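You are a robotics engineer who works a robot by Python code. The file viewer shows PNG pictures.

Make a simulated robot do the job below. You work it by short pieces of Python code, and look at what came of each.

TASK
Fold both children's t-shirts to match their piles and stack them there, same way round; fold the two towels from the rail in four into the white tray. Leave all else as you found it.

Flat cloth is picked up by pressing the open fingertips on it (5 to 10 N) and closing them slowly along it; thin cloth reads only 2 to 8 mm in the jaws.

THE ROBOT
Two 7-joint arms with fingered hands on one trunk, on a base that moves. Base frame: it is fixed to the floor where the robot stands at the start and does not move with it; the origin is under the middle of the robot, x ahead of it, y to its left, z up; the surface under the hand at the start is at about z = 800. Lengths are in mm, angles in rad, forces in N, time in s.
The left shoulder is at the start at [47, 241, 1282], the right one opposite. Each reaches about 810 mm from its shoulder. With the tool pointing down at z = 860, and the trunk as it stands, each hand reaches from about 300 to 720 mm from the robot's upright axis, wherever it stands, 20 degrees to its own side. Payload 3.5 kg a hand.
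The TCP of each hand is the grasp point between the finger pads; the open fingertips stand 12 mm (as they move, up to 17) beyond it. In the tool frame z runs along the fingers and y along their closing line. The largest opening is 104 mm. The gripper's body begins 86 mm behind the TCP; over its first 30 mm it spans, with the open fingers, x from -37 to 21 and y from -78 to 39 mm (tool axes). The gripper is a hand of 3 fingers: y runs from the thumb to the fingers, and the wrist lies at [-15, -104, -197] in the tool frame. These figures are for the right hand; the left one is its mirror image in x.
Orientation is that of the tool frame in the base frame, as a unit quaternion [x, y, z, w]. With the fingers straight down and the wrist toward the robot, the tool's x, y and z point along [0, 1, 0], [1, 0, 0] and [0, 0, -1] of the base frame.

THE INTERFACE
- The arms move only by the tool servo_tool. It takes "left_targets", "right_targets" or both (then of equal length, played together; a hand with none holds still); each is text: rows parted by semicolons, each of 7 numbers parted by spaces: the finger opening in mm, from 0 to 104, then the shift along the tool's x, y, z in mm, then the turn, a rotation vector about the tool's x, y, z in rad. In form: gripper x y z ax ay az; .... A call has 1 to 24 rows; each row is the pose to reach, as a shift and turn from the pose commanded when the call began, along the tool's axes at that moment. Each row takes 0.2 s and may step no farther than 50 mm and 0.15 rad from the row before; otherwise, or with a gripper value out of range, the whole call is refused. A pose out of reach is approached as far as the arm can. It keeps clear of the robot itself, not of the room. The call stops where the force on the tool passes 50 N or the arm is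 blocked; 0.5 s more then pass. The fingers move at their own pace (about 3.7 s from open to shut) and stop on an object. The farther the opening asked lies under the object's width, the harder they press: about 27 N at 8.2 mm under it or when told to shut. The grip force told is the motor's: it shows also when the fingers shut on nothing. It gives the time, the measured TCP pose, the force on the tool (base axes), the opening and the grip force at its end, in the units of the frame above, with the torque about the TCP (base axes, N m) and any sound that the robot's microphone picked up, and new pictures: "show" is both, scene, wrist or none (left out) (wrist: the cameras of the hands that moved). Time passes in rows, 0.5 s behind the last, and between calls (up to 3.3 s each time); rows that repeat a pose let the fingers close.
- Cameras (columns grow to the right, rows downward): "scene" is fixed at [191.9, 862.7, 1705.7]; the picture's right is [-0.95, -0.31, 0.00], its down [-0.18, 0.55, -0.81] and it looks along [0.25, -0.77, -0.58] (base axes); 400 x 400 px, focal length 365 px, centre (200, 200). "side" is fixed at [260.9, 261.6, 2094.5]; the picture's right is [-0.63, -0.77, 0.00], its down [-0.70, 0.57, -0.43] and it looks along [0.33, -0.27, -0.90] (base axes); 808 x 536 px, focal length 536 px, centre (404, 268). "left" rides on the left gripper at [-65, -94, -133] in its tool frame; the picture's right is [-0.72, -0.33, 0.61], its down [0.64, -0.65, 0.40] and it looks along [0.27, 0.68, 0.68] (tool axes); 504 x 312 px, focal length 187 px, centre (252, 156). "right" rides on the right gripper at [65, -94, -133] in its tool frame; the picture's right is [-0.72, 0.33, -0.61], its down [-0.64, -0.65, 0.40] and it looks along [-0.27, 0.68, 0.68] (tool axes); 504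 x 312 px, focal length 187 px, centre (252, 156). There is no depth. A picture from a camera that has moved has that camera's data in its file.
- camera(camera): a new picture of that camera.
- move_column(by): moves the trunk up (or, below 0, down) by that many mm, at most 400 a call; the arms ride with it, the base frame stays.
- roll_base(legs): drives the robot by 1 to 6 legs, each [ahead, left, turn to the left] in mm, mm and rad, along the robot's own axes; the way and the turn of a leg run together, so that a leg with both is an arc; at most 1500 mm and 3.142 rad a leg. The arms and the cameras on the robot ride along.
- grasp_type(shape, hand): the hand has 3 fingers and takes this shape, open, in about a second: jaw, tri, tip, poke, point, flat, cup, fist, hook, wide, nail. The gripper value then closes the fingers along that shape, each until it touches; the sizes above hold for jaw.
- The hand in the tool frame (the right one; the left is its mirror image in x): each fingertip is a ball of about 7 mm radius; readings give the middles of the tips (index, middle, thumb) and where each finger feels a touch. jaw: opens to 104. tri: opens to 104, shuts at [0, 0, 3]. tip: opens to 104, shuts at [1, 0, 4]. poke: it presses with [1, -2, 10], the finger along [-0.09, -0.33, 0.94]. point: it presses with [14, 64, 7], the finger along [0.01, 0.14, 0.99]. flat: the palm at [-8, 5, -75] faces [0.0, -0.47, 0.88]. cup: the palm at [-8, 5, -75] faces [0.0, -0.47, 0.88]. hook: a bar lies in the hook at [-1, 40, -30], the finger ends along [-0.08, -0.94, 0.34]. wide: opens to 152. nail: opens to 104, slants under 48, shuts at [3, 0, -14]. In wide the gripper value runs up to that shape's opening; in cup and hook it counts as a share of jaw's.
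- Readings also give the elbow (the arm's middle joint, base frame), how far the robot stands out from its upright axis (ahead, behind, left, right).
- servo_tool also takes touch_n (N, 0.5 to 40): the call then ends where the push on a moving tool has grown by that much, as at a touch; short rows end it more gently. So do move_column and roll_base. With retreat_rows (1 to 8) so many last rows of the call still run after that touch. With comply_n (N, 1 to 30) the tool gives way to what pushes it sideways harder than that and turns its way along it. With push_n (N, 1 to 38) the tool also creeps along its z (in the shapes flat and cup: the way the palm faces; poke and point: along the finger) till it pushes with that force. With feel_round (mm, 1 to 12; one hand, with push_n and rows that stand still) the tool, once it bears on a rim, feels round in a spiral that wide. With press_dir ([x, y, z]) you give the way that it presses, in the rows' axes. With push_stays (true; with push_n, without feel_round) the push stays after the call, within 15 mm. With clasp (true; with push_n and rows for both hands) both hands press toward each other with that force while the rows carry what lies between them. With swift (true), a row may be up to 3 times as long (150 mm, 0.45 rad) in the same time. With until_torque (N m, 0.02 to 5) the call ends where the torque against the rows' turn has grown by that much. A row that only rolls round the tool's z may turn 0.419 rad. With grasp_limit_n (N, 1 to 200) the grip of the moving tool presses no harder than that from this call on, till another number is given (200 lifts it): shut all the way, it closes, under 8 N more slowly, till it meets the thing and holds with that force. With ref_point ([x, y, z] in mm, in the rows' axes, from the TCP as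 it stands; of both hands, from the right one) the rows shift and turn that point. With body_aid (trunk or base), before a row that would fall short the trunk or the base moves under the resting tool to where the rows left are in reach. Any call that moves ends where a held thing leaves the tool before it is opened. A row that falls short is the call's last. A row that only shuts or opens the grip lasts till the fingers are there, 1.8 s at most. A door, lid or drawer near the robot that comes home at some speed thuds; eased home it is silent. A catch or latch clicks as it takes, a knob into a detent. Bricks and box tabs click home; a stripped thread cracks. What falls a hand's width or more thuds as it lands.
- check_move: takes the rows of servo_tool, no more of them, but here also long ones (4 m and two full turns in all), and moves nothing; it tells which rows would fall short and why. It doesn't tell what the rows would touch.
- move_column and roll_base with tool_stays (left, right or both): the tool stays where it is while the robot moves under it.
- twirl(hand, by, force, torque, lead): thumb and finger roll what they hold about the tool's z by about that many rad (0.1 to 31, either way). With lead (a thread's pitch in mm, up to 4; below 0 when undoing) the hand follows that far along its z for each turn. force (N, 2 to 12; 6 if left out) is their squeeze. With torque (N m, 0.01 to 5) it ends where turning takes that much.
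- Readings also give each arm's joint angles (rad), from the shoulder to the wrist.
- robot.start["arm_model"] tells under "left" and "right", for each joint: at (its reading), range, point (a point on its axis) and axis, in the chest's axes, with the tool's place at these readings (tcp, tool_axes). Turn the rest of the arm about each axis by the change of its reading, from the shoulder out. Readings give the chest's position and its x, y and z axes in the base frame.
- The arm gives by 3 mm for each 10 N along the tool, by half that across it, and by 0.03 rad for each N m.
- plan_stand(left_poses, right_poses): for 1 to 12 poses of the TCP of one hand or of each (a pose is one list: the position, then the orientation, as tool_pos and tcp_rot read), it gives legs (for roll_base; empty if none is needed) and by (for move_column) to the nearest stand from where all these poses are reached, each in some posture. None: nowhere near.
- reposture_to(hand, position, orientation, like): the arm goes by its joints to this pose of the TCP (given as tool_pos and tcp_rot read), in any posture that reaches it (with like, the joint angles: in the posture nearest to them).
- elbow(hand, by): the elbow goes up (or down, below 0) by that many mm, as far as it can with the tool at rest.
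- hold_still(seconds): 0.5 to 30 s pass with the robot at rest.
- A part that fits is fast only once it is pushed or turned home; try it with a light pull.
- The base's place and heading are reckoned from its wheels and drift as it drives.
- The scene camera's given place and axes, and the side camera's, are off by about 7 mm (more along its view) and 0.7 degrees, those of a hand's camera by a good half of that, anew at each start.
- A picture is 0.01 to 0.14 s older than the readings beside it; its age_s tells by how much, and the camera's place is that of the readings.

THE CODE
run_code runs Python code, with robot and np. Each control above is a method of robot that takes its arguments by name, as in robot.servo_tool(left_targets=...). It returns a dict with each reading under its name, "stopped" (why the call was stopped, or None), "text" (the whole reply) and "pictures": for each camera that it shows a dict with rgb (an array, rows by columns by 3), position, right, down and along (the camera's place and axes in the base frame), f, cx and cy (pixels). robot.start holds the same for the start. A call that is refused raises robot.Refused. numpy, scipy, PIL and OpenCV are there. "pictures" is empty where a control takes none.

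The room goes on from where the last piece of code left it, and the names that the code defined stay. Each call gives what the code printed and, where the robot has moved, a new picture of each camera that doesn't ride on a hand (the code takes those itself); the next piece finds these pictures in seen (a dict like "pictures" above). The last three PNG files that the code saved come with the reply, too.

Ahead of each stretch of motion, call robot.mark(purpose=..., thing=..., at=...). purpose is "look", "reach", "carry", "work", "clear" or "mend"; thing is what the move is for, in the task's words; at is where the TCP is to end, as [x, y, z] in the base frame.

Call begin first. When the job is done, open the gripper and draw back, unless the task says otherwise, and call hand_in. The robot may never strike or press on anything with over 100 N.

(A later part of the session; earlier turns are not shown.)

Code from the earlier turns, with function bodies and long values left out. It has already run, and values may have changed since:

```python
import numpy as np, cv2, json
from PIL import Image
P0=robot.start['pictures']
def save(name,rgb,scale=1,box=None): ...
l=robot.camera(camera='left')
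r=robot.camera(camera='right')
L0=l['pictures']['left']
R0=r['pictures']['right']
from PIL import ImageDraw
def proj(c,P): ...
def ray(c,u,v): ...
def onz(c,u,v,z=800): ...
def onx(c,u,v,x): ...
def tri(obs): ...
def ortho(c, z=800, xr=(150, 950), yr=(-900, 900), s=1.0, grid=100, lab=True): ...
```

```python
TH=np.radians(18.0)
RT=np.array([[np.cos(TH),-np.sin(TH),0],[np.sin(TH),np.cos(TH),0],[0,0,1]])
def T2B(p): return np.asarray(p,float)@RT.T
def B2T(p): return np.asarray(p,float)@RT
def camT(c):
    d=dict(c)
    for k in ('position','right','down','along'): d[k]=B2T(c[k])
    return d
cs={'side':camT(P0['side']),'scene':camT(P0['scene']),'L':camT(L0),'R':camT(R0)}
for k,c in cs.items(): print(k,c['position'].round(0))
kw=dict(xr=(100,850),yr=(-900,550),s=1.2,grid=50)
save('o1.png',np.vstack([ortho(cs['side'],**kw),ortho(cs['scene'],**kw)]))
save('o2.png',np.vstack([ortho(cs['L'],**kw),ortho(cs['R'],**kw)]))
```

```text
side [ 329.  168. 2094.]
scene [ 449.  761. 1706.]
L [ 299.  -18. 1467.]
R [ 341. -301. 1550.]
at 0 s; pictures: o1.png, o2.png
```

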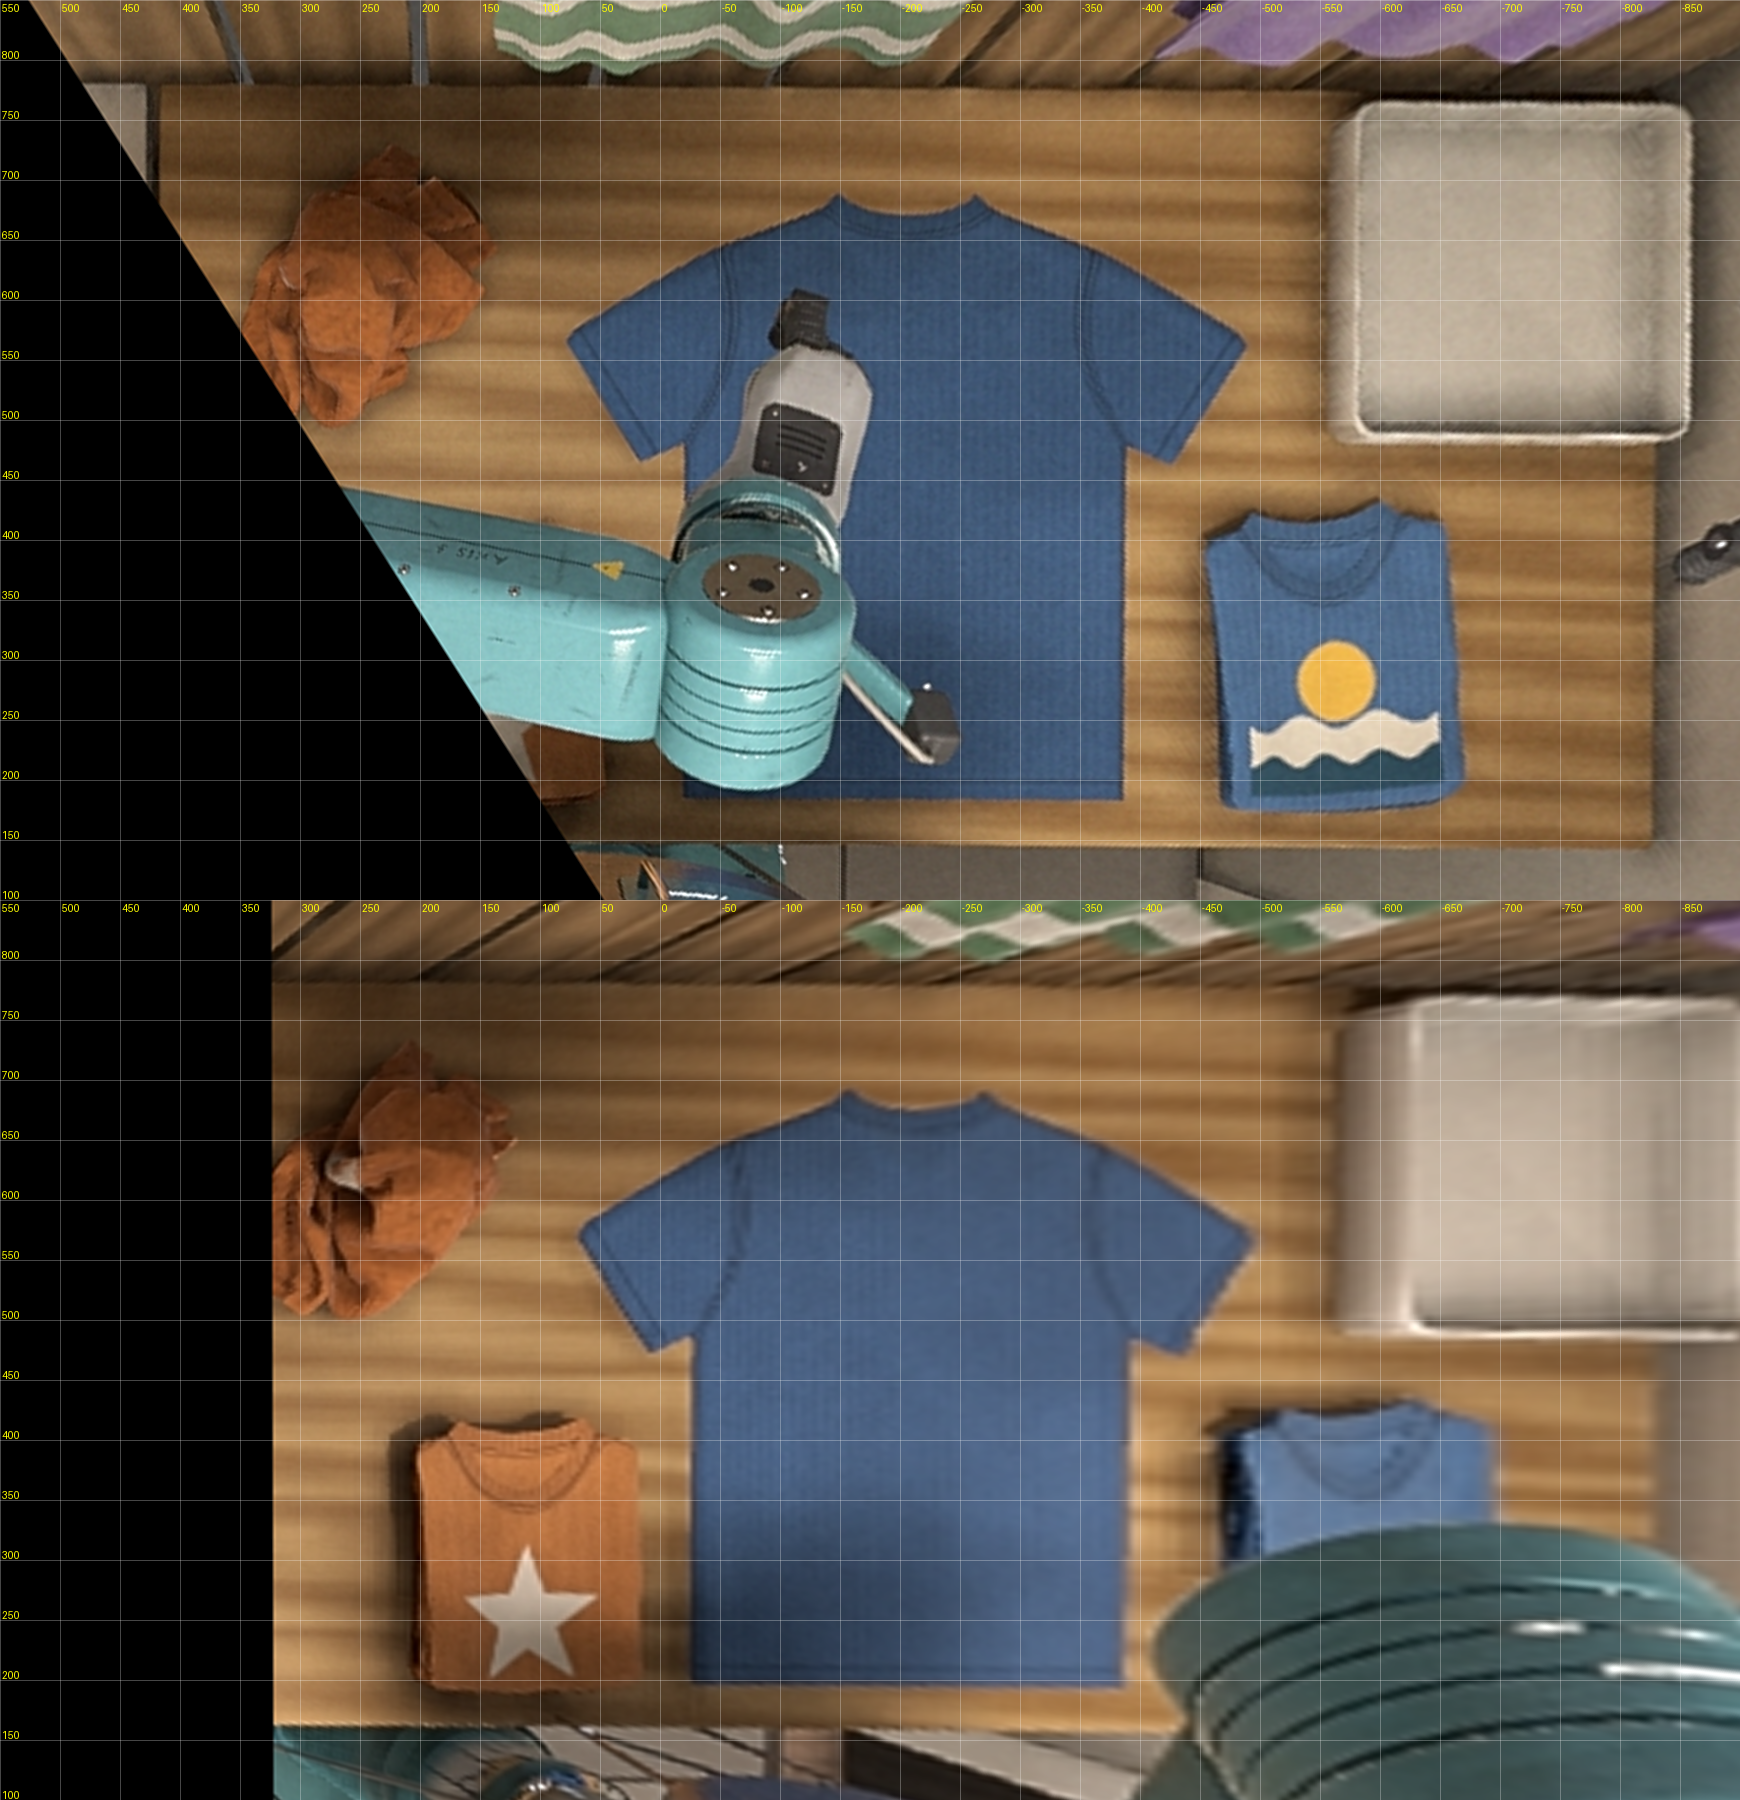

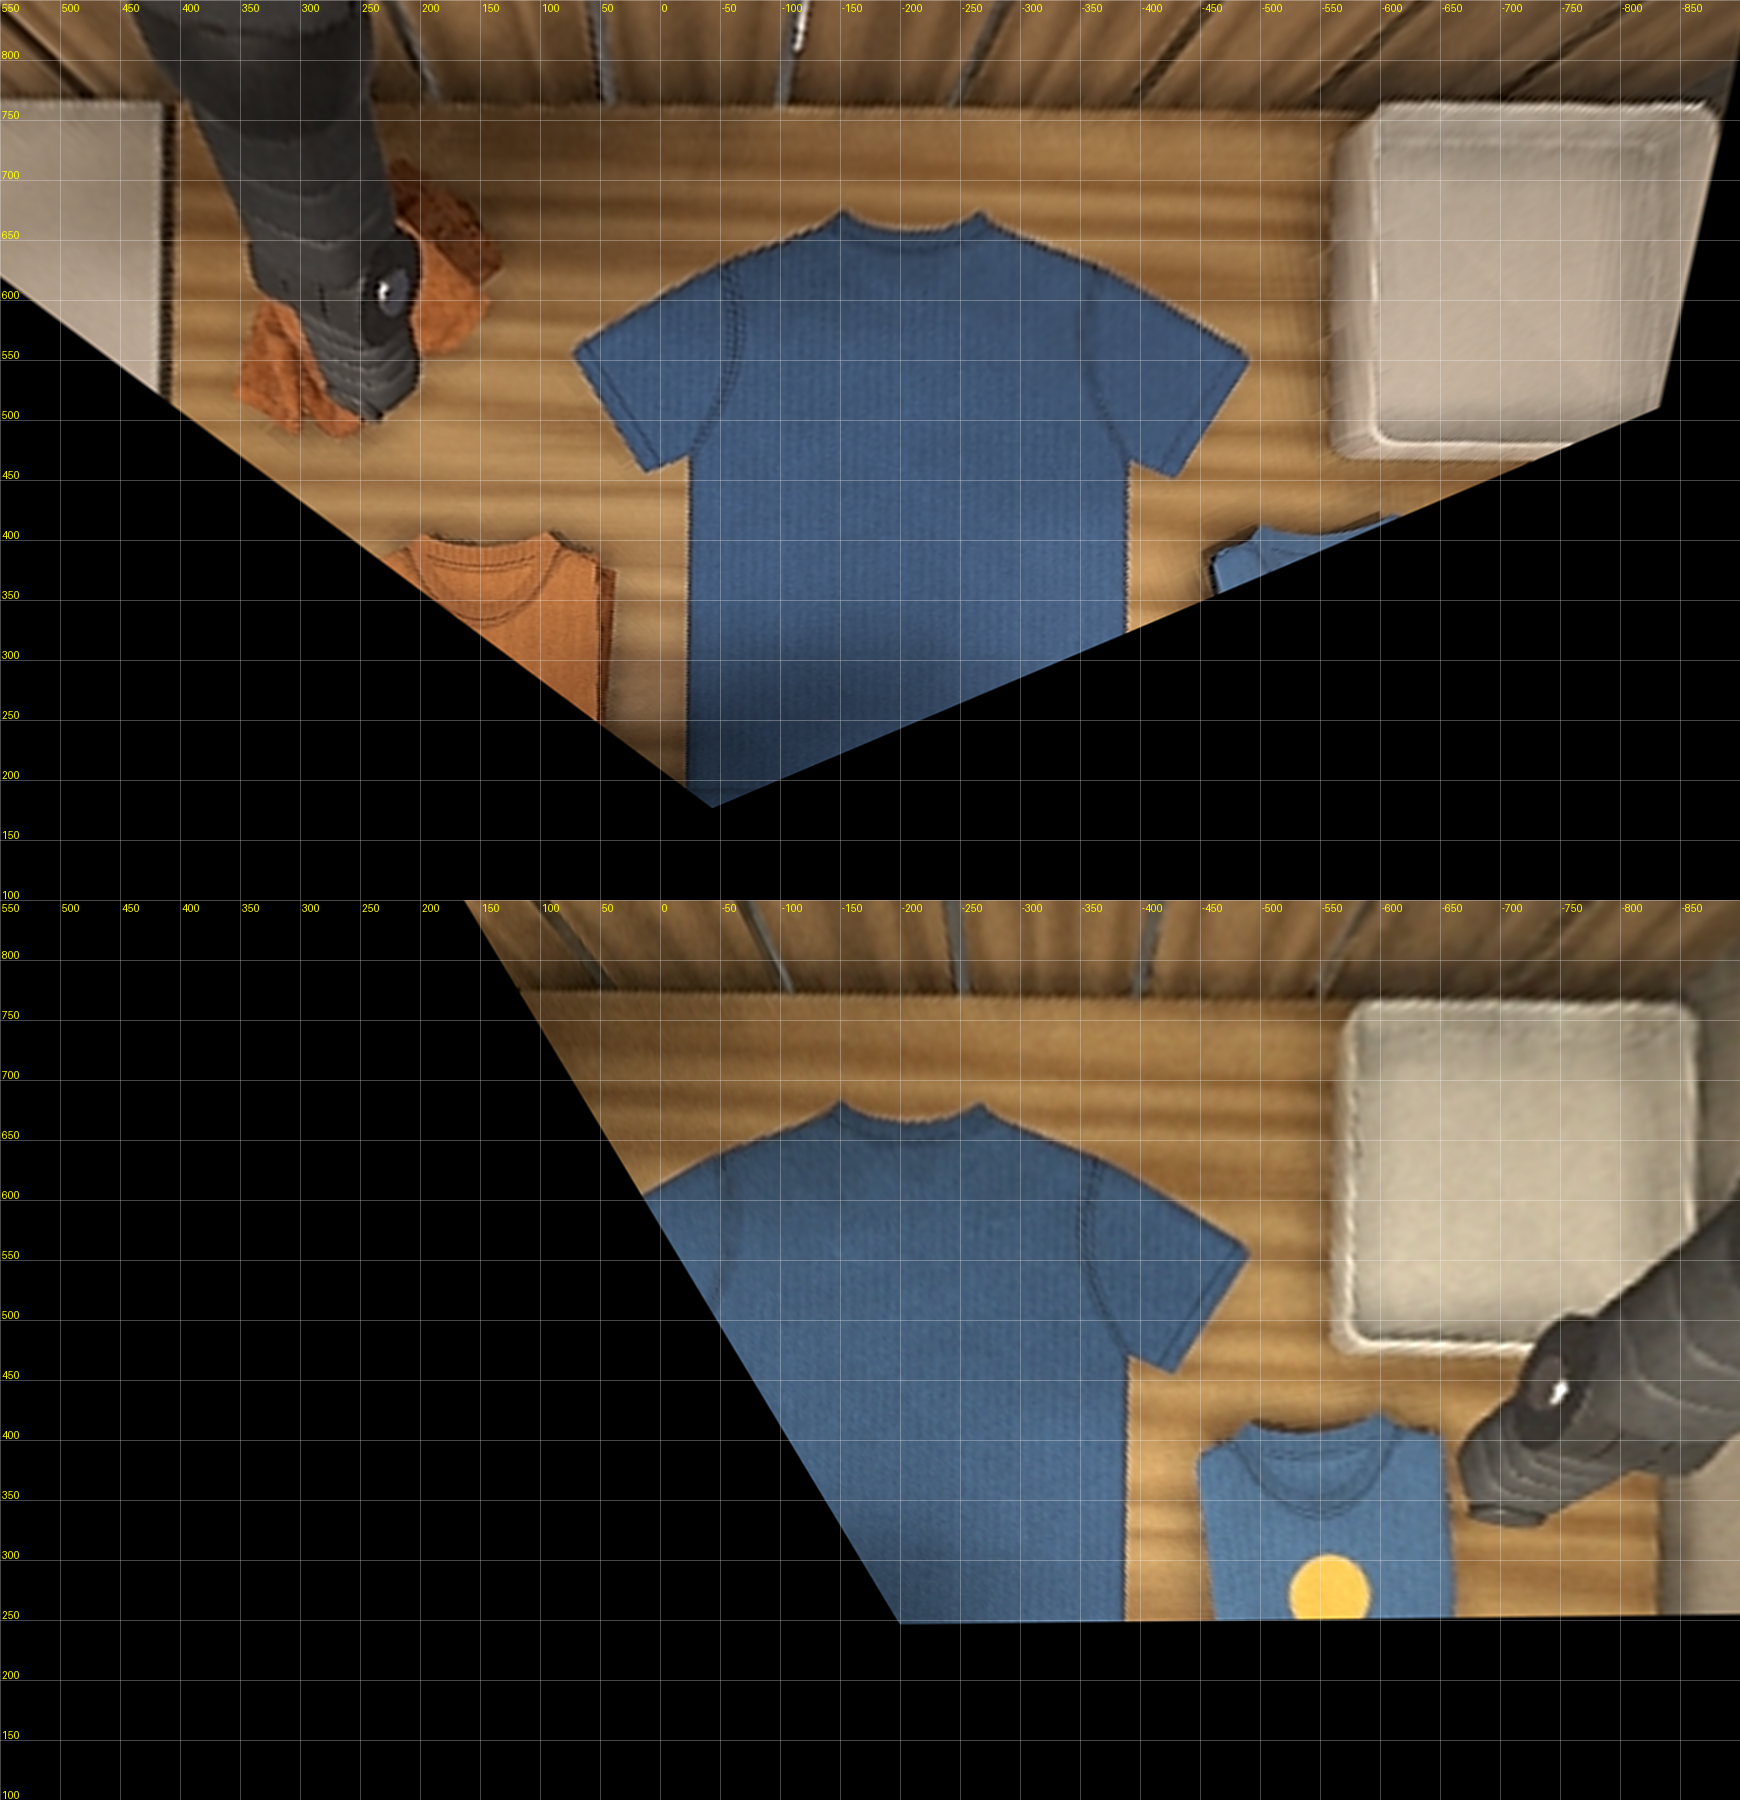

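```python
def zoom(c,box,s=4,step=20):
    im=Image.fromarray(np.asarray(c['rgb']).astype(np.uint8)).crop(box)
    im=im.resize((int(im.width*s),int(im.height*s)),Image.BICUBIC)
    D=ImageDraw.Draw(im,'RGBA')
    if step:
        for u in range(int(np.ceil(box[0]/step)*step),box[2],step):
            D.line([((u-box[0])*s,0),((u-box[0])*s,im.height)],fill=(255,255,255,50)); D.text(((u-box[0])*s+2,2),str(u),fill=(255,255,0,255))
        for v in range(int(np.ceil(box[1]/step)*step),box[3],step):
            D.line([(0,(v-box[1])*s),(im.width,(v-box[1])*s)],fill=(255,255,255,50)); D.text((2,(v-box[1])*s+2),str(v),fill=(255,255,0,255))
    return np.array(im)
obs={
'green_topL':[(cs['side'],203,352),(cs['scene'],74,179)],
'green_topR':[(cs['side'],315,221),(cs['scene'],104,123),(cs['L'],232,59)],
'green_botL':[(cs['side'],243,393),(cs['scene'],93.5,259)],
'green_botR':[(cs['side'],330,288),(cs['scene'],118,196),(cs['L'],284,123),(cs['R'],87,80)],
'purp_topL':[(cs['side'],360,161),(cs['scene'],112,104),(cs['R'],188,46)],
'purp_topR':[(cs['side'],438,70),(cs['scene'],129,76),(cs['R'],284,116)],
'purp_botL':[(cs['side'],374,228),(cs['scene'],126,160),(cs['R'],152,113),(cs['L'],314,75)],
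'purp_botR':[(cs['side'],433,150),(cs['scene'],137,133),(cs['R'],236,152)],
'mountL':[(cs['side'],131,375),(cs['scene'],23,207)],
'mountR':[(cs['side'],430,36),(cs['scene'],112,73)],
'bluepile_sun':[(cs['side'],567,278),(cs['R'],167.5,301.5)],
'bluepile_colL':[(cs['side'],509,273),(cs['R'],163,249),(cs['scene'],204.5,185),(cs['L'],481,96)],
'orpile_colR':[(cs['scene'],211,311.5),(cs['L'],352,265)],
'tray_nearL':[(cs['side'],501,237),(cs['scene'],192,185),(cs['L'],466,65),(cs['R'],188,233)],
}
for k,o in obs.items(): print(k,*tri(o))
save('a.png',zoom(cs['side'],(100,0,500,420),3))
save('b.png',zoom(cs['scene'],(0,50,200,280),5))
save('c.png',zoom(cs['scene'],(80,270,320,400),6))
```

```text
green_topL [ 708.7  132.8 1310.6] [2.5 2.5]
green_topR [ 706.2 -144.6 1307.6] [2.  2.2 2.3]
green_botL [ 701.1  142.6 1094. ] [0.2 0.2]
green_botR [ 695.7 -126.9 1082.8] [6.2 3.4 6.8 8.4]
purp_topL [ 713.3 -285.9 1310.3] [0.2 2.  2.1]
purp_topR [ 705.8 -548.5 1313.7] [1.7 2.9 2.6]
purp_botL [ 685.7 -278.3 1111.2] [ 3.9 12.6  3.2  9.3]
purp_botR [ 696.2 -536.8 1097.7] [9.3 1.1 9.5]
mountL [ 780.5  217.2 1302.1] [1.8 1.8]
mountR [ 782.2 -638.6 1294.8] [2.1 2.1]
bluepile_sun [ 282.3 -540.   843.5] [2.3 2.3]
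bluepile_colL [ 413.  -456.   891.3] [ 7.8 13.2 26.7 24.7]
orpile_colR [410.9  85.2 823.2] [7.9 7.9]
tray_nearL [ 478.9 -550.2  848.4] [4.6 7.4 7.9 6.2]
at 0 s; pictures: a.png, b.png, c.png
```

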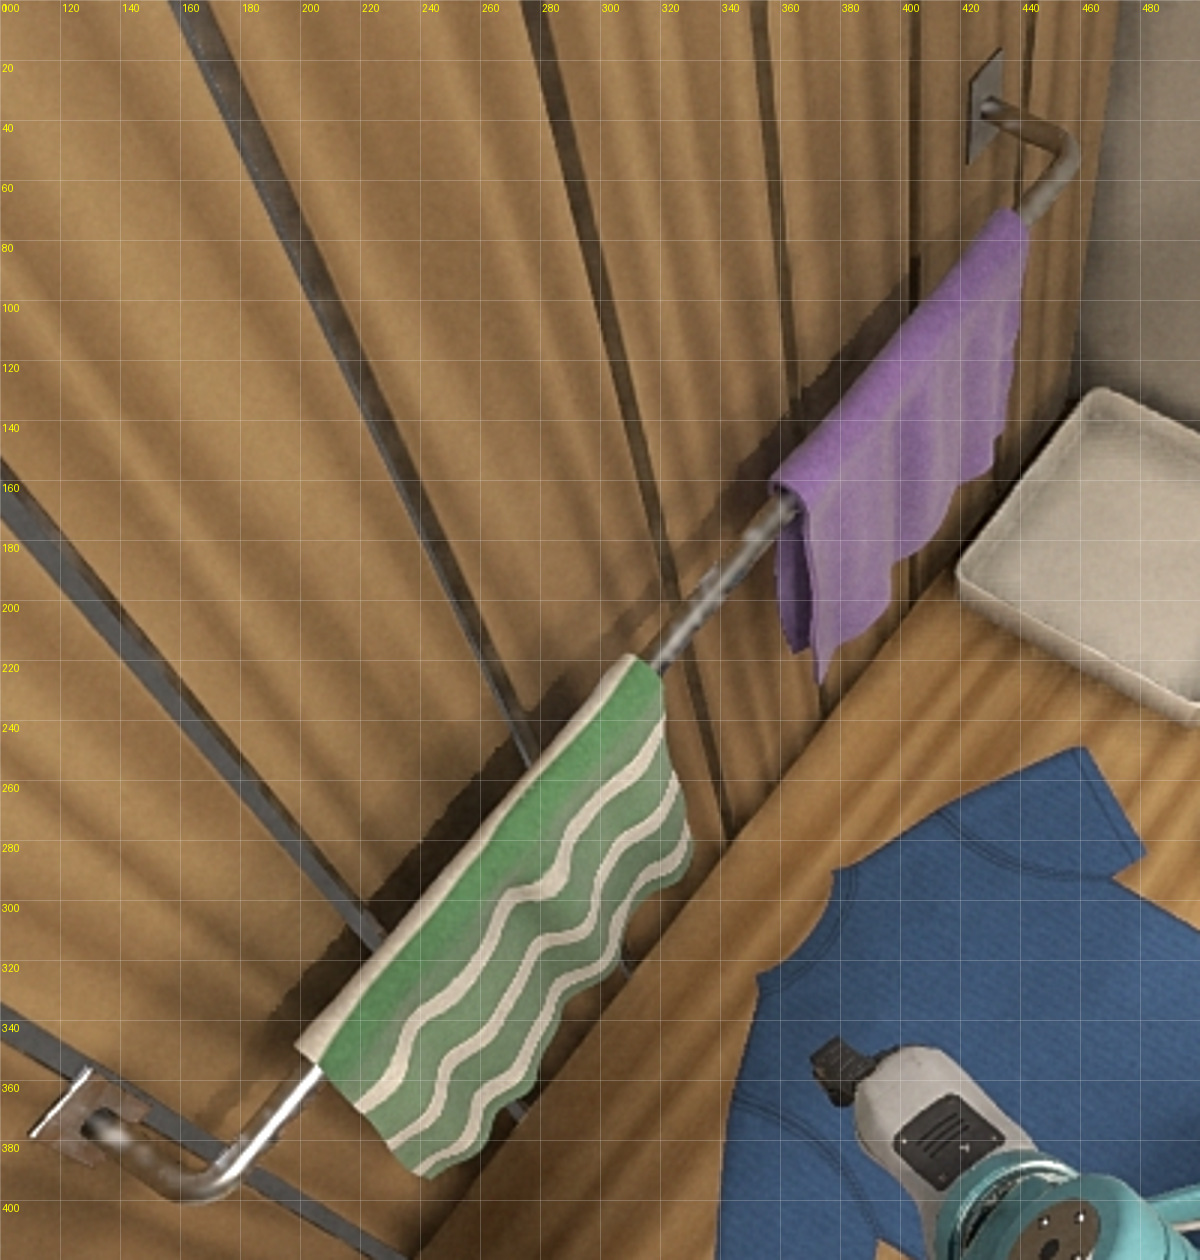

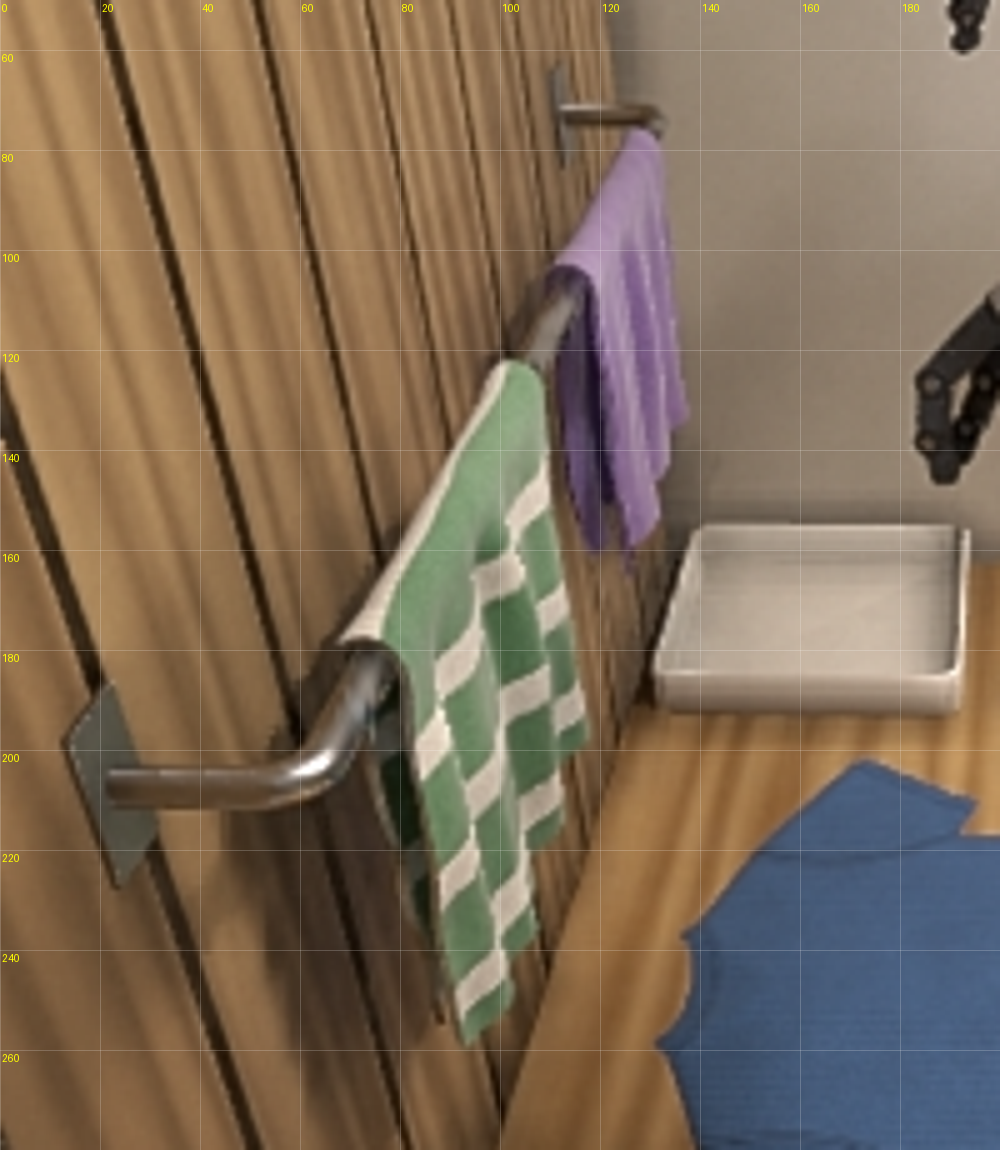

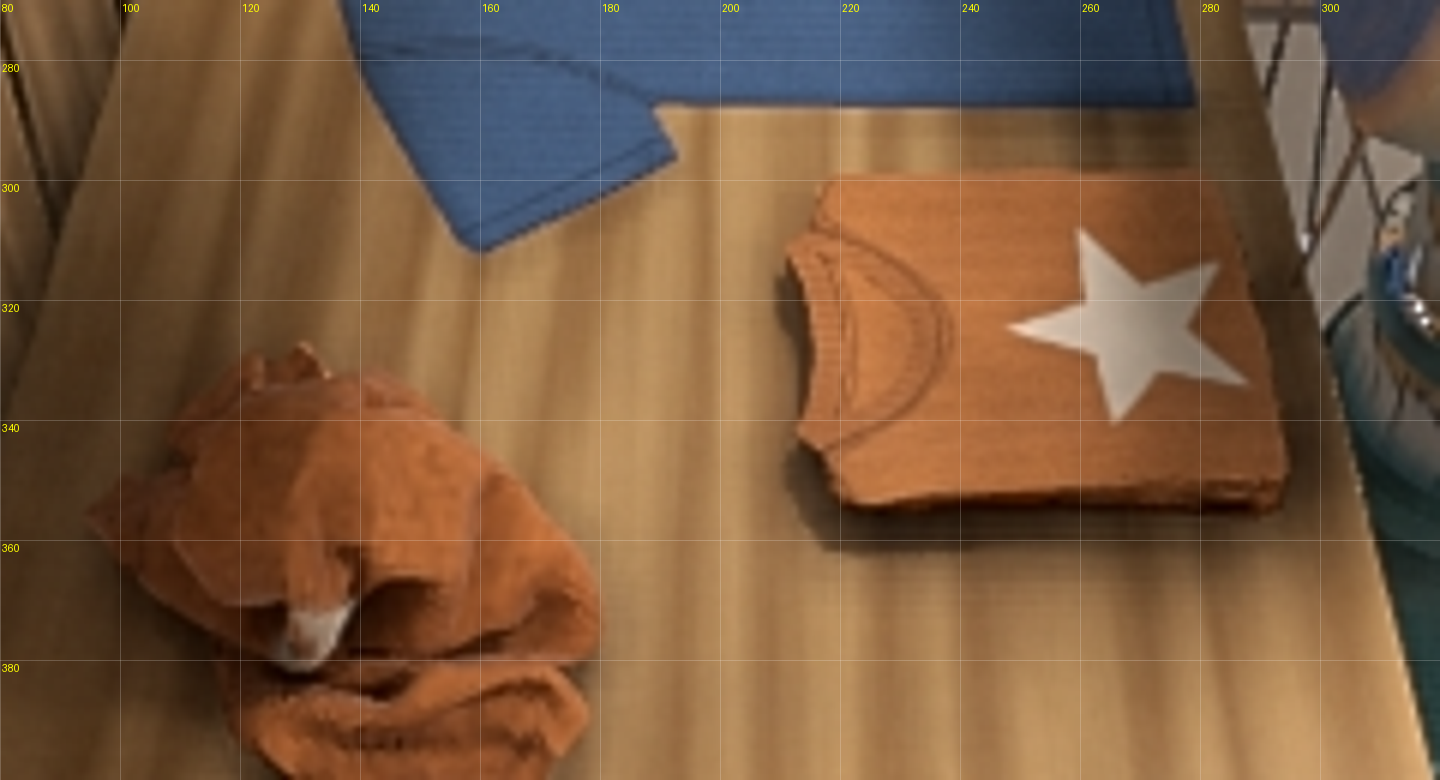

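```python
from scipy.spatial.transform import Rotation as Rot, Slerp
from scipy.optimize import least_squares
AM=robot.start['arm_model']
def rodr(a,t):
    a=np.asarray(a,float);a=a/np.linalg.norm(a);K=np.array([[0,-a[2],a[1]],[a[2],0,-a[0]],[-a[1],a[0],0]])
    return np.eye(3)+np.sin(t)*K+(1-np.cos(t))*K@K
def fkc(h,q,jac=False):
    m=AM[h];R=np.eye(3);t=np.zeros(3);pts=[];axs=[]
    for i in range(7):
        p=np.array(m['point'][i]);a=np.array(m['axis'][i])
        pts.append(R@p+t);axs.append(R@a)
        Ri=rodr(a,q[i]-m['at'][i]); t=t+R@(p-Ri@p); R=R@Ri
    P=R@np.array(m['tcp'])+t; Rt=R@np.array(m['tool_axes']).T
    return P,Rt,np.array(pts),np.array(axs)
def chestT(r):
    return B2T(r['chest position']), RT.T@np.array(r['chest axes']).T
def chest_guess(u,v,hd,z=1283.4,pitch=0.074,fx=26.6):
    Rz=rodr([0,0,1],hd); return np.array([u,v,0])+Rz@np.array([fx,0,z]), Rz@rodr([0,1,0],pitch)
def ik(h,P,R,ch,q0,it=60,qpref=None):
    cp,cR=ch; Pc=cR.T@(np.asarray(P,float)-cp); Rc=cR.T@R
    rg=np.array(AM[h]['range']); q=np.array(q0,float)
    for k in range(it):
        p,Rt,pts,axs=fkc(h,q)
        e=np.r_[(Pc-p)/300,Rot.from_matrix(Rc@Rt.T).as_rotvec()]
        J=np.vstack([np.cross(axs,p-pts).T/300,axs.T])
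        mid=rg.mean(1);half=(rg[:,1]-rg[:,0])/2
        g=-((q-mid)/half)**5*0.1
        Jp=J.T@np.linalg.inv(J@J.T+1e-3*np.eye(6))
        dq=Jp@e+((np.eye(7)-Jp@J)@g if k<it-10 else 0)
        n=np.abs(dq).max()
        if n>0.3:dq*=0.3/n
        q=np.clip(q+dq,rg[:,0],rg[:,1])
        if n<1e-4:break
    p,Rt,pts,axs=fkc(h,q)
    return q,np.linalg.norm(Pc-p),np.linalg.norm(Rot.from_matrix(Rc@Rt.T).as_rotvec()),pts@cR.T+cp
R0d=np.array([[0,1,0],[1,0,0],[0,0,-1.]]).T
def ori(yaw=0,roll=0,pitch=0):
    # degrees; table frame. yaw: about vertical (to the left +). roll: about the horizontal closing line (+ swings fingertips to the hand's left). pitch: + swings fingertips forward
    return rodr([0,0,1],np.radians(yaw))@rodr([1,0,0],np.radians(roll))@rodr([0,1,0],-np.radians(pitch))@R0d
print(ori(0,30,0)[:,2],ori(0,0,30)[:,2])
ch=chestT(robot.start)
for h in('left','right'):
    q=robot.start[h+'_joint angles'];p,Rt,pts,_=fkc(h,q);print(ch[1]@p+ch[0],B2T(robot.start[h+'_tool_pos']))
def q2(R): return Rot.from_matrix(RT@R).as_quat().tolist()
def pose(P,R): return list(map(float,T2B(P)))+q2(R)
import itertools
for name,Lp,Rp in [
 ('right flap',[pose([215,-372,812],ori(0)),pose([215,-225,812],ori(0))],[pose([545,-465,812],ori(0)),pose([545,-135,812],ori(0))]),
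 ('right flap y',[pose([215,-372,812],ori(-60)),pose([215,-225,812],ori(-60))],[pose([545,-465,812],ori(30)),pose([545,-135,812],ori(30))]),
 ('left flap',[pose([545,55,812],ori(0)),pose([545,-275,812],ori(0))],[pose([215,-38,812],ori(0)),pose([215,-185,812],ori(0))]),
 ('hem up',[pose([200,-130,812],ori(0)),pose([670,-130,822],ori(0))],[pose([200,-280,812],ori(0)),pose([670,-280,822],ori(0))]),
 ]:
    r=robot.plan_stand(left_poses=Lp,right_poses=Rp); print(name,r['text'])
```

```text
[ 0.         0.5       -0.8660254] [ 0.5        0.        -0.8660254]
[ 409.64202402   13.25501015 1334.7770104 ] [ 409.77346      13.32521969 1334.8       ]
[ 411.00564508 -391.65768362 1417.09326275] [ 410.92035517 -391.86038547 1417.2       ]
right flap legs: [[75.0, -525.0, 0.0], [0.0, 0.0, 1.571]]
by: -100.0
right flap y legs: [[0.0, -300.0, 0.0], [0.0, 0.0, 1.047]]
by: -100.0
left flap legs: [[-150.0, 0.0, 0.0], [0.0, 0.0, -0.524]]
by: -200.0
hem up legs: None
by: None
at 0 s; pictures: scene, side
```

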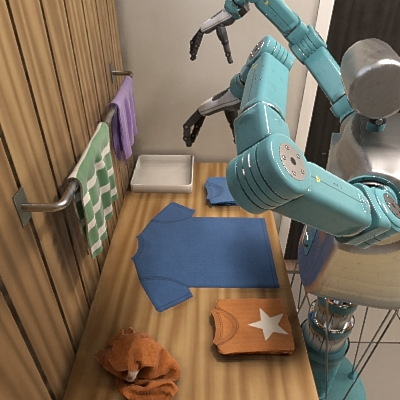

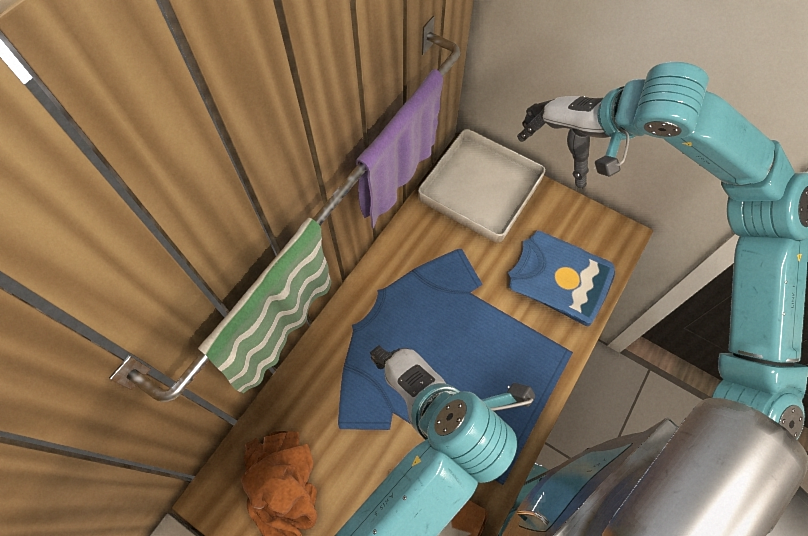

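```python
S=dict(robot.start)
def upd(r):
    for k,v in r.items():
        if k not in('pictures','text'): S[k]=v
    return r
def cur(h):
    return B2T(S[h+'_tool_pos']), RT.T@Rot.from_quat(S[h+'_tcp_rot']).as_matrix()
def rowstr(P0_,R0_,rows):
    out=[]
    for g,P,R in rows:
        d=R0_.T@(np.asarray(P,float)-P0_); rv=Rot.from_matrix(R0_.T@R).as_rotvec()
        out.append('%.1f %.2f %.2f %.2f %.4f %.4f %.4f'%(g,*d,*rv))
    return '; '.join(out)
def chk(left=None,right=None):
    kw={}
    if left: kw['left_targets']=rowstr(*cur('left'),[(50,p,R) for p,R in left])
    if right: kw['right_targets']=rowstr(*cur('right'),[(50,p,R) for p,R in right])
    return robot.check_move(**kw)
import time
t=time.time()
r=chk(right=[(B2T([400,-200,900]),ori(-18)),(B2T([250,-100,812]),ori(-18))]);print(r, time.time()-t)
r=chk(right=[(B2T([400,-200,900]),ori(-18+60)),(B2T([250,-50,812]),ori(-18+60))]);print(r)
r=chk(right=[(B2T([400,-200,900]),ori(-18+90)),(B2T([220,0,812]),ori(-18+90))]);print(r)
```

```text
{'stopped': None, 'text': 'right hand would fall short: row 2 (row 2: joint 5 at its end (1 is at the shoulder); short by 175.0 mm and 0.0 rad; another posture of the arm reaches the last pose; with body_aid the robot looks for a place from which the rows are in reach)\nright fingertips at the last pose, as now bent (base frame): [[307.0, -94.0, 809.0], [308.0, -111.0, 808.0], [190.0, -100.0, 810.0]]', 'right hand would fall short': 'row 2 (row 2: joint 5 at its end (1 is at the shoulder); short by 175.0 mm and 0.0 rad; another posture of the arm reaches the last pose; with body_aid the robot looks for a place from which the rows are in reach)', 'right fingertips at the last pose, as now bent (base frame)': [[307.0, -94.0, 809.0], [308.0, -111.0, 808.0], [190.0, -100.0, 810.0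]], 'pictures': {}} 0.15283513069152832
{'stopped': None, 'text': 'every row is in reach\nright fingertips at the last pose, as now bent (base frame): [[273.0, 3.0, 809.0], [288.0, -5.0, 808.0], [220.0, -102.0, 810.0]]', 'every row is in reach': '', 'right fingertips at the last pose, as now bent (base frame)': [[273.0, 3.0, 809.0], [288.0, -5.0, 808.0], [220.0, -102.0, 810.0]], 'pictures': {}}
{'stopped': None, 'text': 'right hand would fall short: row 1, 2 (row 1: joint 7 at its end (1 is at the shoulder); short by 265.0 mm and 0.785 rad; another posture of the arm reaches the last pose; with body_aid the robot looks for a place from which the rows are in reach)\nright fingertips at the last pose, as now bent (base frame): [[213.0, 58.0, 809.0], [230.0, 59.0, 808.0], [219.0, -59.0, 810.0]]', 'right hand would fall short': 'row 1, 2 (row 1: joint 7 at its end (1 is at the shoulder); short by 265.0 mm and 0.785 rad; another posture of the arm reaches the last pose; with body_aid the robot looks for a place from which the rows are in reach)', 'right fingertips at the last pose, as now bent (base frame)': [[213.0, 58.0, 809.0], [230.0, 59.0, 808.0], [219.0, -59.0, 810.0]], 'pictures': {}}
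at 0 s; pictures: scene, side
```

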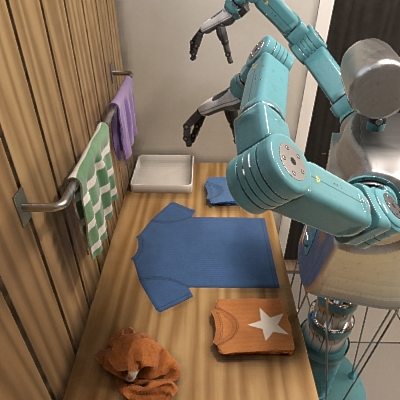

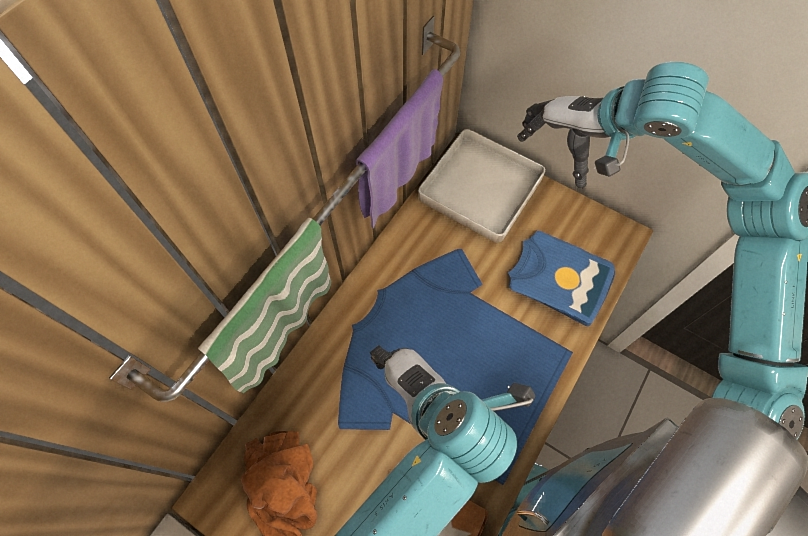

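```python
qL0=np.array(robot.start['left_joint angles']);qR0=np.array(robot.start['right_joint angles'])
def wrap(a): return (a+np.pi)%(2*np.pi)-np.pi
def flipw(q):
    q=np.array(q);q[4]=wrap(q[4]+np.pi);q[5]=-q[5];q[6]=wrap(q[6]+np.pi);return q
print(np.round(fkc('right',flipw(qR0))[0]),np.round(fkc('right',qR0)[0]),flipw(qR0).round(2),flipw(qL0).round(2))
np.set_printoptions(precision=2,suppress=True,linewidth=200)
def swivel_ik(h,P,R,ch,ang,branch,qs):
    # IK with given elbow swivel (0 = elbow down, 90 = out)
    cp,cR=ch;sg=1 if h=='left' else -1
    rg=np.array(AM[h]['range'])
    p,Rt,pts,axs=fkc(h,AM[h]['at']); wl=Rt.T@(pts[5]-p)
    W=np.asarray(P)+R@wl; Sh=cp+cR@np.array([20,sg*240.5,0])
    d=W-Sh;D=np.linalg.norm(d)
    a,b=303.,280.
    if D>a+b-1: return None
    n=d/D; x=(a*a-b*b+D*D)/(2*D); r=np.sqrt(max(a*a-x*x,0))
    dn=np.array([0,0,-1.])-0.5*cR[:,0];e1=dn-n*(dn@n);e1/=np.linalg.norm(e1);e2=np.cross(n,e1)*sg
    if e2@cR[:,1]*sg<0:e2=-e2
    E=Sh+n*x+r*(np.cos(np.radians(ang))*e1+np.sin(np.radians(ang))*e2)
    def f(q):
        p,Rt,pts,_=fkc(h,q)
        return np.r_[(cR@p+cp-P)/10,Rot.from_matrix(cR@Rt@R.T).as_rotvec()*30,(cR@pts[3]+cp-E)/100]
    s=least_squares(f,qs); return wrap(s.x),E,s.cost
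ch0=chest_guess(0,0,0,z=1180,pitch=0.15,fx=50)
for h,sg,q0 in(('left',1,qL0),('right',-1,qR0)):
  for P,yaw in [((550,150,812),0),((550,0,812),-30),((400,100,812),0),((400,100,812),-45),((300,100,812),-60),((280,0,812),-90),((450,100,1200),0),((450,150,1200),-90)]:
    P=np.array(P,float)*[1,sg,1]
    q,e,er,pts=ik(h,P,ori(yaw*sg),ch0,q0,it=100)
    q2_,e2,er2,pts2=ik(h,P,ori(yaw*sg),ch0,flipw(q0),it=100)
    print(h,P,yaw*sg,q,round(e),pts[3].round(),'|',q2_,round(e2))
```

```text
[ 474. -246.  169.] [ 474. -245.  169.] [ 2.31  0.68 -1.44  1.34  1.55 -1.71  0.66] [ 2.36  0.71 -1.44  2.04 -1.45  1.7  -1.8 ]
left [550. 150. 812.] 0 [ 1.23  0.64 -1.48  1.74  0.53 -1.19  1.27] 0 [ 299.  399. 1058.] | [ 1.47  0.63 -1.8   1.74 -2.53  1.07 -1.68] 0
left [550.   0. 812.] -30 [ 1.26  0.32 -1.49  1.49  0.69 -0.98  0.81] 0 [ 335.  309. 1048.] | [ 1.53  0.3  -1.86  1.49 -2.34  0.8  -2.08] 0
left [400. 100. 812.] 0 [ 1.13  0.63 -1.62  2.23  0.3  -1.59  1.62] 0 [ 286.  394. 1031.] | [ 1.52  0.54 -2.03  2.23 -2.71  1.46 -1.19] 0
left [400. 100. 812.] -45 [ 1.1   0.85 -1.5   2.18  0.6  -0.95  0.7 ] 0 [ 251.  448. 1050.] | [ 1.25  0.85 -1.68  2.18 -2.56  0.89 -2.32] 0
left [300. 100. 812.] -60 [ 0.96  0.96 -1.52  2.43  0.53 -0.94  0.53] 0 [ 212.  472. 1043.] | [ 1.1   0.96 -1.68  2.43 -2.64  0.9  -2.51] 0
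left [280.   0. 812.] -90 [ 1.1   0.59 -1.59  2.21  0.9  -0.95  0.06] 0 [ 286.  384. 1020.] | [ 1.6   0.46 -2.12  2.21 -2.39  0.58 -2.6 ] 0
left [ 450.  100. 1200.] 0 [ 2.36  0.58 -1.53  1.95  1.58 -1.61  1.37] 0 [ 284.  382. 1338.] | [ 2.39  0.58 -1.56  1.95 -1.55  1.58 -1.78] 0
left [ 450.  150. 1200.] -90 [ 1.94  0.73 -1.14  1.56  2.13 -1.6  -0.53] 0 [ 304.  422. 1242.] | [ 1.58  0.38 -0.42  1.52 -1.44  2.01 -3.  ] 30
right [ 550. -150.  812.] 0 [ 1.47  0.63 -1.8   1.74 -2.53  1.08 -1.68] 0 [ 320. -396. 1106.] | [ 1.22  0.64 -1.46  1.74  0.53 -1.19  1.26] 0
right [550.  -0. 812.] 30 [ 1.52  0.3  -1.86  1.49 -2.34  0.8  -2.08] 0 [ 359. -303. 1110.] | [ 1.25  0.32 -1.46  1.49  0.68 -0.99  0.79] 0
right [ 400. -100.  812.] 0 [ 1.51  0.54 -2.03  2.23 -2.71  1.46 -1.2 ] 0 [ 333. -374. 1108.] | [ 1.11  0.63 -1.6   2.23  0.3  -1.59  1.61] 0
right [ 400. -100.  812.] 45 [ 1.25  0.85 -1.67  2.18 -2.56  0.89 -2.33] 0 [ 266. -447. 1074.] | [ 1.07  0.85 -1.47  2.18  0.61 -0.96  0.68] 0
right [ 300. -100.  812.] 60 [ 1.09  0.96 -1.67  2.43 -2.64  0.9  -2.52] 0 [ 227. -471. 1060.] | [ 0.93  0.96 -1.49  2.43  0.54 -0.95  0.52] 0
right [280.  -0. 812.] 90 [ 1.6   0.46 -2.12  2.21 -2.38  0.58 -2.6 ] 0 [ 347. -352. 1129.] | [ 1.05  0.59 -1.54  2.21  0.9  -0.98  0.03] 0
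right [ 450. -100. 1200.] 0 [ 2.39  0.58 -1.56  1.95 -1.55  1.58 -1.78] 0 [ 280. -382. 1343.] | [ 2.36  0.58 -1.53  1.95  1.58 -1.61  1.37] 0
right [ 450. -150. 1200.] 90 [ 1.58  0.38 -0.42  1.52 -1.44  2.01 -3.  ] 30 [ 355. -342. 1162.] | [ 1.94  0.73 -1.14  1.56  2.13 -1.6  -0.53] 0
at 0 s; pictures: none, as the robot has not moved
```

```python
def onv(c,u,v,y):
    d=ray(c,u,v); t=(y-c['position'][1])/d[1]; return c['position']+t*d
for px in [(300,287),(298,262),(304,228),(335,165),(330,300),(308,330)]: print(px,onv(cs['scene'],*px,-30))
QG=np.array([1.2,0.64,-1.48,1.8,0.53,-1.1,0.9])
hl={h:fkc(h,AM[h]['at']) for h in('left','right')}
WL={h:hl[h][1].T@(hl[h][2][5]-hl[h][0]) for h in hl};print(WL)
def quick(h,P,R,ch):
    W=np.asarray(P)+R@WL[h]; sg=1 if h=='left' else -1
    Sh=ch[0]+ch[1]@np.array([20,sg*240.5,0]); return np.linalg.norm(W-Sh),W
for (su,sv,hd,z) in [(-70,-204,0,1160),(-70,-110,0,1160),(-60,-60,-18,1160),(-70,-150,0,1160)]:
    ch=chest_guess(su,sv,np.radians(hd),z=z)
    print('stand',su,sv,hd,z)
    for h,P,o in [('left',(545,55,812),(0,0)),('left',(545,-275,820),(-40,0)),('right',(215,-38,812),(70,0)),('right',(215,-38,812),(90,0)),('right',(215,-185,820),(60,0))]:
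        q,e,er,pts=ik(h,P,ori(*o),ch,QG,it=80);D,W=quick(h,P,ori(*o),ch)
        print('  ',h,P,o,q,'err',round(e),'D',round(D),'wrist r',round(np.hypot(W[0]-su,W[1]-sv)),'elbow',pts[3].round())
```

```text
(300, 287) [130.8  -30.   800.16]
(298, 262) [154.58 -30.   911.9 ]
(304, 228) [ 158.51  -30.   1045.41]
(335, 165) [ 115.08  -30.   1249.05]
(330, 300) [ 21.81 -30.   736.97]
(308, 330) [ 66.41 -30.   573.91]
{'left': array([  15.07, -104.46, -197.24]), 'right': array([ -15.13, -104.45, -197.25])}
stand -70 -204 0 1160
   left (545, 55, 812) (0, 0) [ 1.15  0.69 -1.27  1.35  0.77 -0.96  0.78] err 0 D 489 wrist r 579 elbow [ 200.  208. 1048.]
   left (545, -275, 820) (-40, 0) [ 1.29 -0.12 -1.34  0.66  1.09 -0.81  0.08] err 0 D 568 wrist r 545 elbow [ 257.  -26. 1062.]
   right (215, -38, 812) (70, 0) [ 1.03  0.01 -1.56  1.82  0.63 -1.17  0.59] err 0 D 402 wrist r 271 elbow [ 224. -418.  985.]
   right (215, -38, 812) (90, 0) [ 1.09  0.02 -1.55  1.72  0.95 -1.01  0.12] err 0 D 422 wrist r 306 elbow [ 234. -422. 1000.]
   right (215, -185, 820) (60, 0) [ 0.99  0.49 -1.53  2.29  0.53 -1.24  0.73] err 0 D 293 wrist r 258 elbow [ 199. -560.  988.]
stand -70 -110 0 1160
   left (545, 55, 812) (0, 0) [ 1.17  0.49 -1.29  1.34  0.65 -1.08  0.94] err 0 D 491 wrist r 541 elbow [ 228.  249. 1037.]
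   left (545, -275, 820) (-40, 0) [ 1.33 -0.4  -1.51  0.04  1.41 -0.69 -0.13] err 116 D 612 wrist r 551 elbow [ 230.  -14. 1077.]
   right (215, -38, 812) (70, 0) [ 1.02  0.32 -1.55  2.11  0.63 -1.16  0.56] err 0 D 336 wrist r 265 elbow [ 216. -419.  985.]
   right (215, -38, 812) (90, 0) [ 1.09  0.33 -1.55  2.01  0.97 -1.    0.09] err 0 D 360 wrist r 302 elbow [ 227. -422. 1004.]
   right (215, -185, 820) (60, 0) [ 0.92  0.86 -1.46  2.44  0.61 -1.07  0.56] err 0 D 253 wrist r 301 elbow [ 142. -561. 1017.]
stand -60 -60 -18 1160
   left (545, 55, 812) (0, 0) [ 1.05  0.9  -1.26  1.74  0.57 -1.22  1.26] err 0 D 419 wrist r 517 elbow [ 296.  307. 1049.]
   left (545, -275, 820) (-40, 0) [ 1.28 -0.03 -1.33  0.73  0.86 -0.87  0.48] err 0 D 562 wrist r 552 elbow [ 317.   31. 1058.]
   right (215, -38, 812) (70, 0) [ 1.05  0.21 -1.57  2.01  0.83 -1.07  0.26] err 0 D 359 wrist r 266 elbow [ 136. -414.  990.]
   right (215, -38, 812) (90, 0) [ 1.13  0.19 -1.58  1.88  1.2  -0.99 -0.24] err 0 D 388 wrist r 302 elbow [ 151. -411. 1009.]
   right (215, -185, 820) (60, 0) [ 1.05  0.71 -1.49  2.25  0.92 -0.97  0.18] err 0 D 302 wrist r 325 elbow [  52. -534. 1022.]
stand -70 -150 0 1160
   left (545, 55, 812) (0, 0) [ 1.16  0.59 -1.28  1.36  0.69 -1.04  0.88] err 0 D 488 wrist r 556 elbow [ 216.  234. 1041.]
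   left (545, -275, 820) (-40, 0) [ 1.35 -0.4  -1.34  0.03  1.36 -0.68 -0.27] err 63 D 592 wrist r 547 elbow [ 234.  -53. 1088.]
   right (215, -38, 812) (70, 0) [ 1.03  0.19 -1.56  2.    0.63 -1.17  0.59] err 0 D 363 wrist r 264 elbow [ 223. -418.  984.]
   right (215, -38, 812) (90, 0) [ 1.09  0.2  -1.55  1.9   0.96 -1.01  0.12] err 0 D 385 wrist r 300 elbow [ 234. -422. 1001.]
   right (215, -185, 820) (60, 0) [ 0.95  0.7  -1.49  2.39  0.56 -1.16  0.64] err 0 D 267 wrist r 280 elbow [ 170. -562. 1000.]
at 0 s; pictures: none, as the robot has not moved
```

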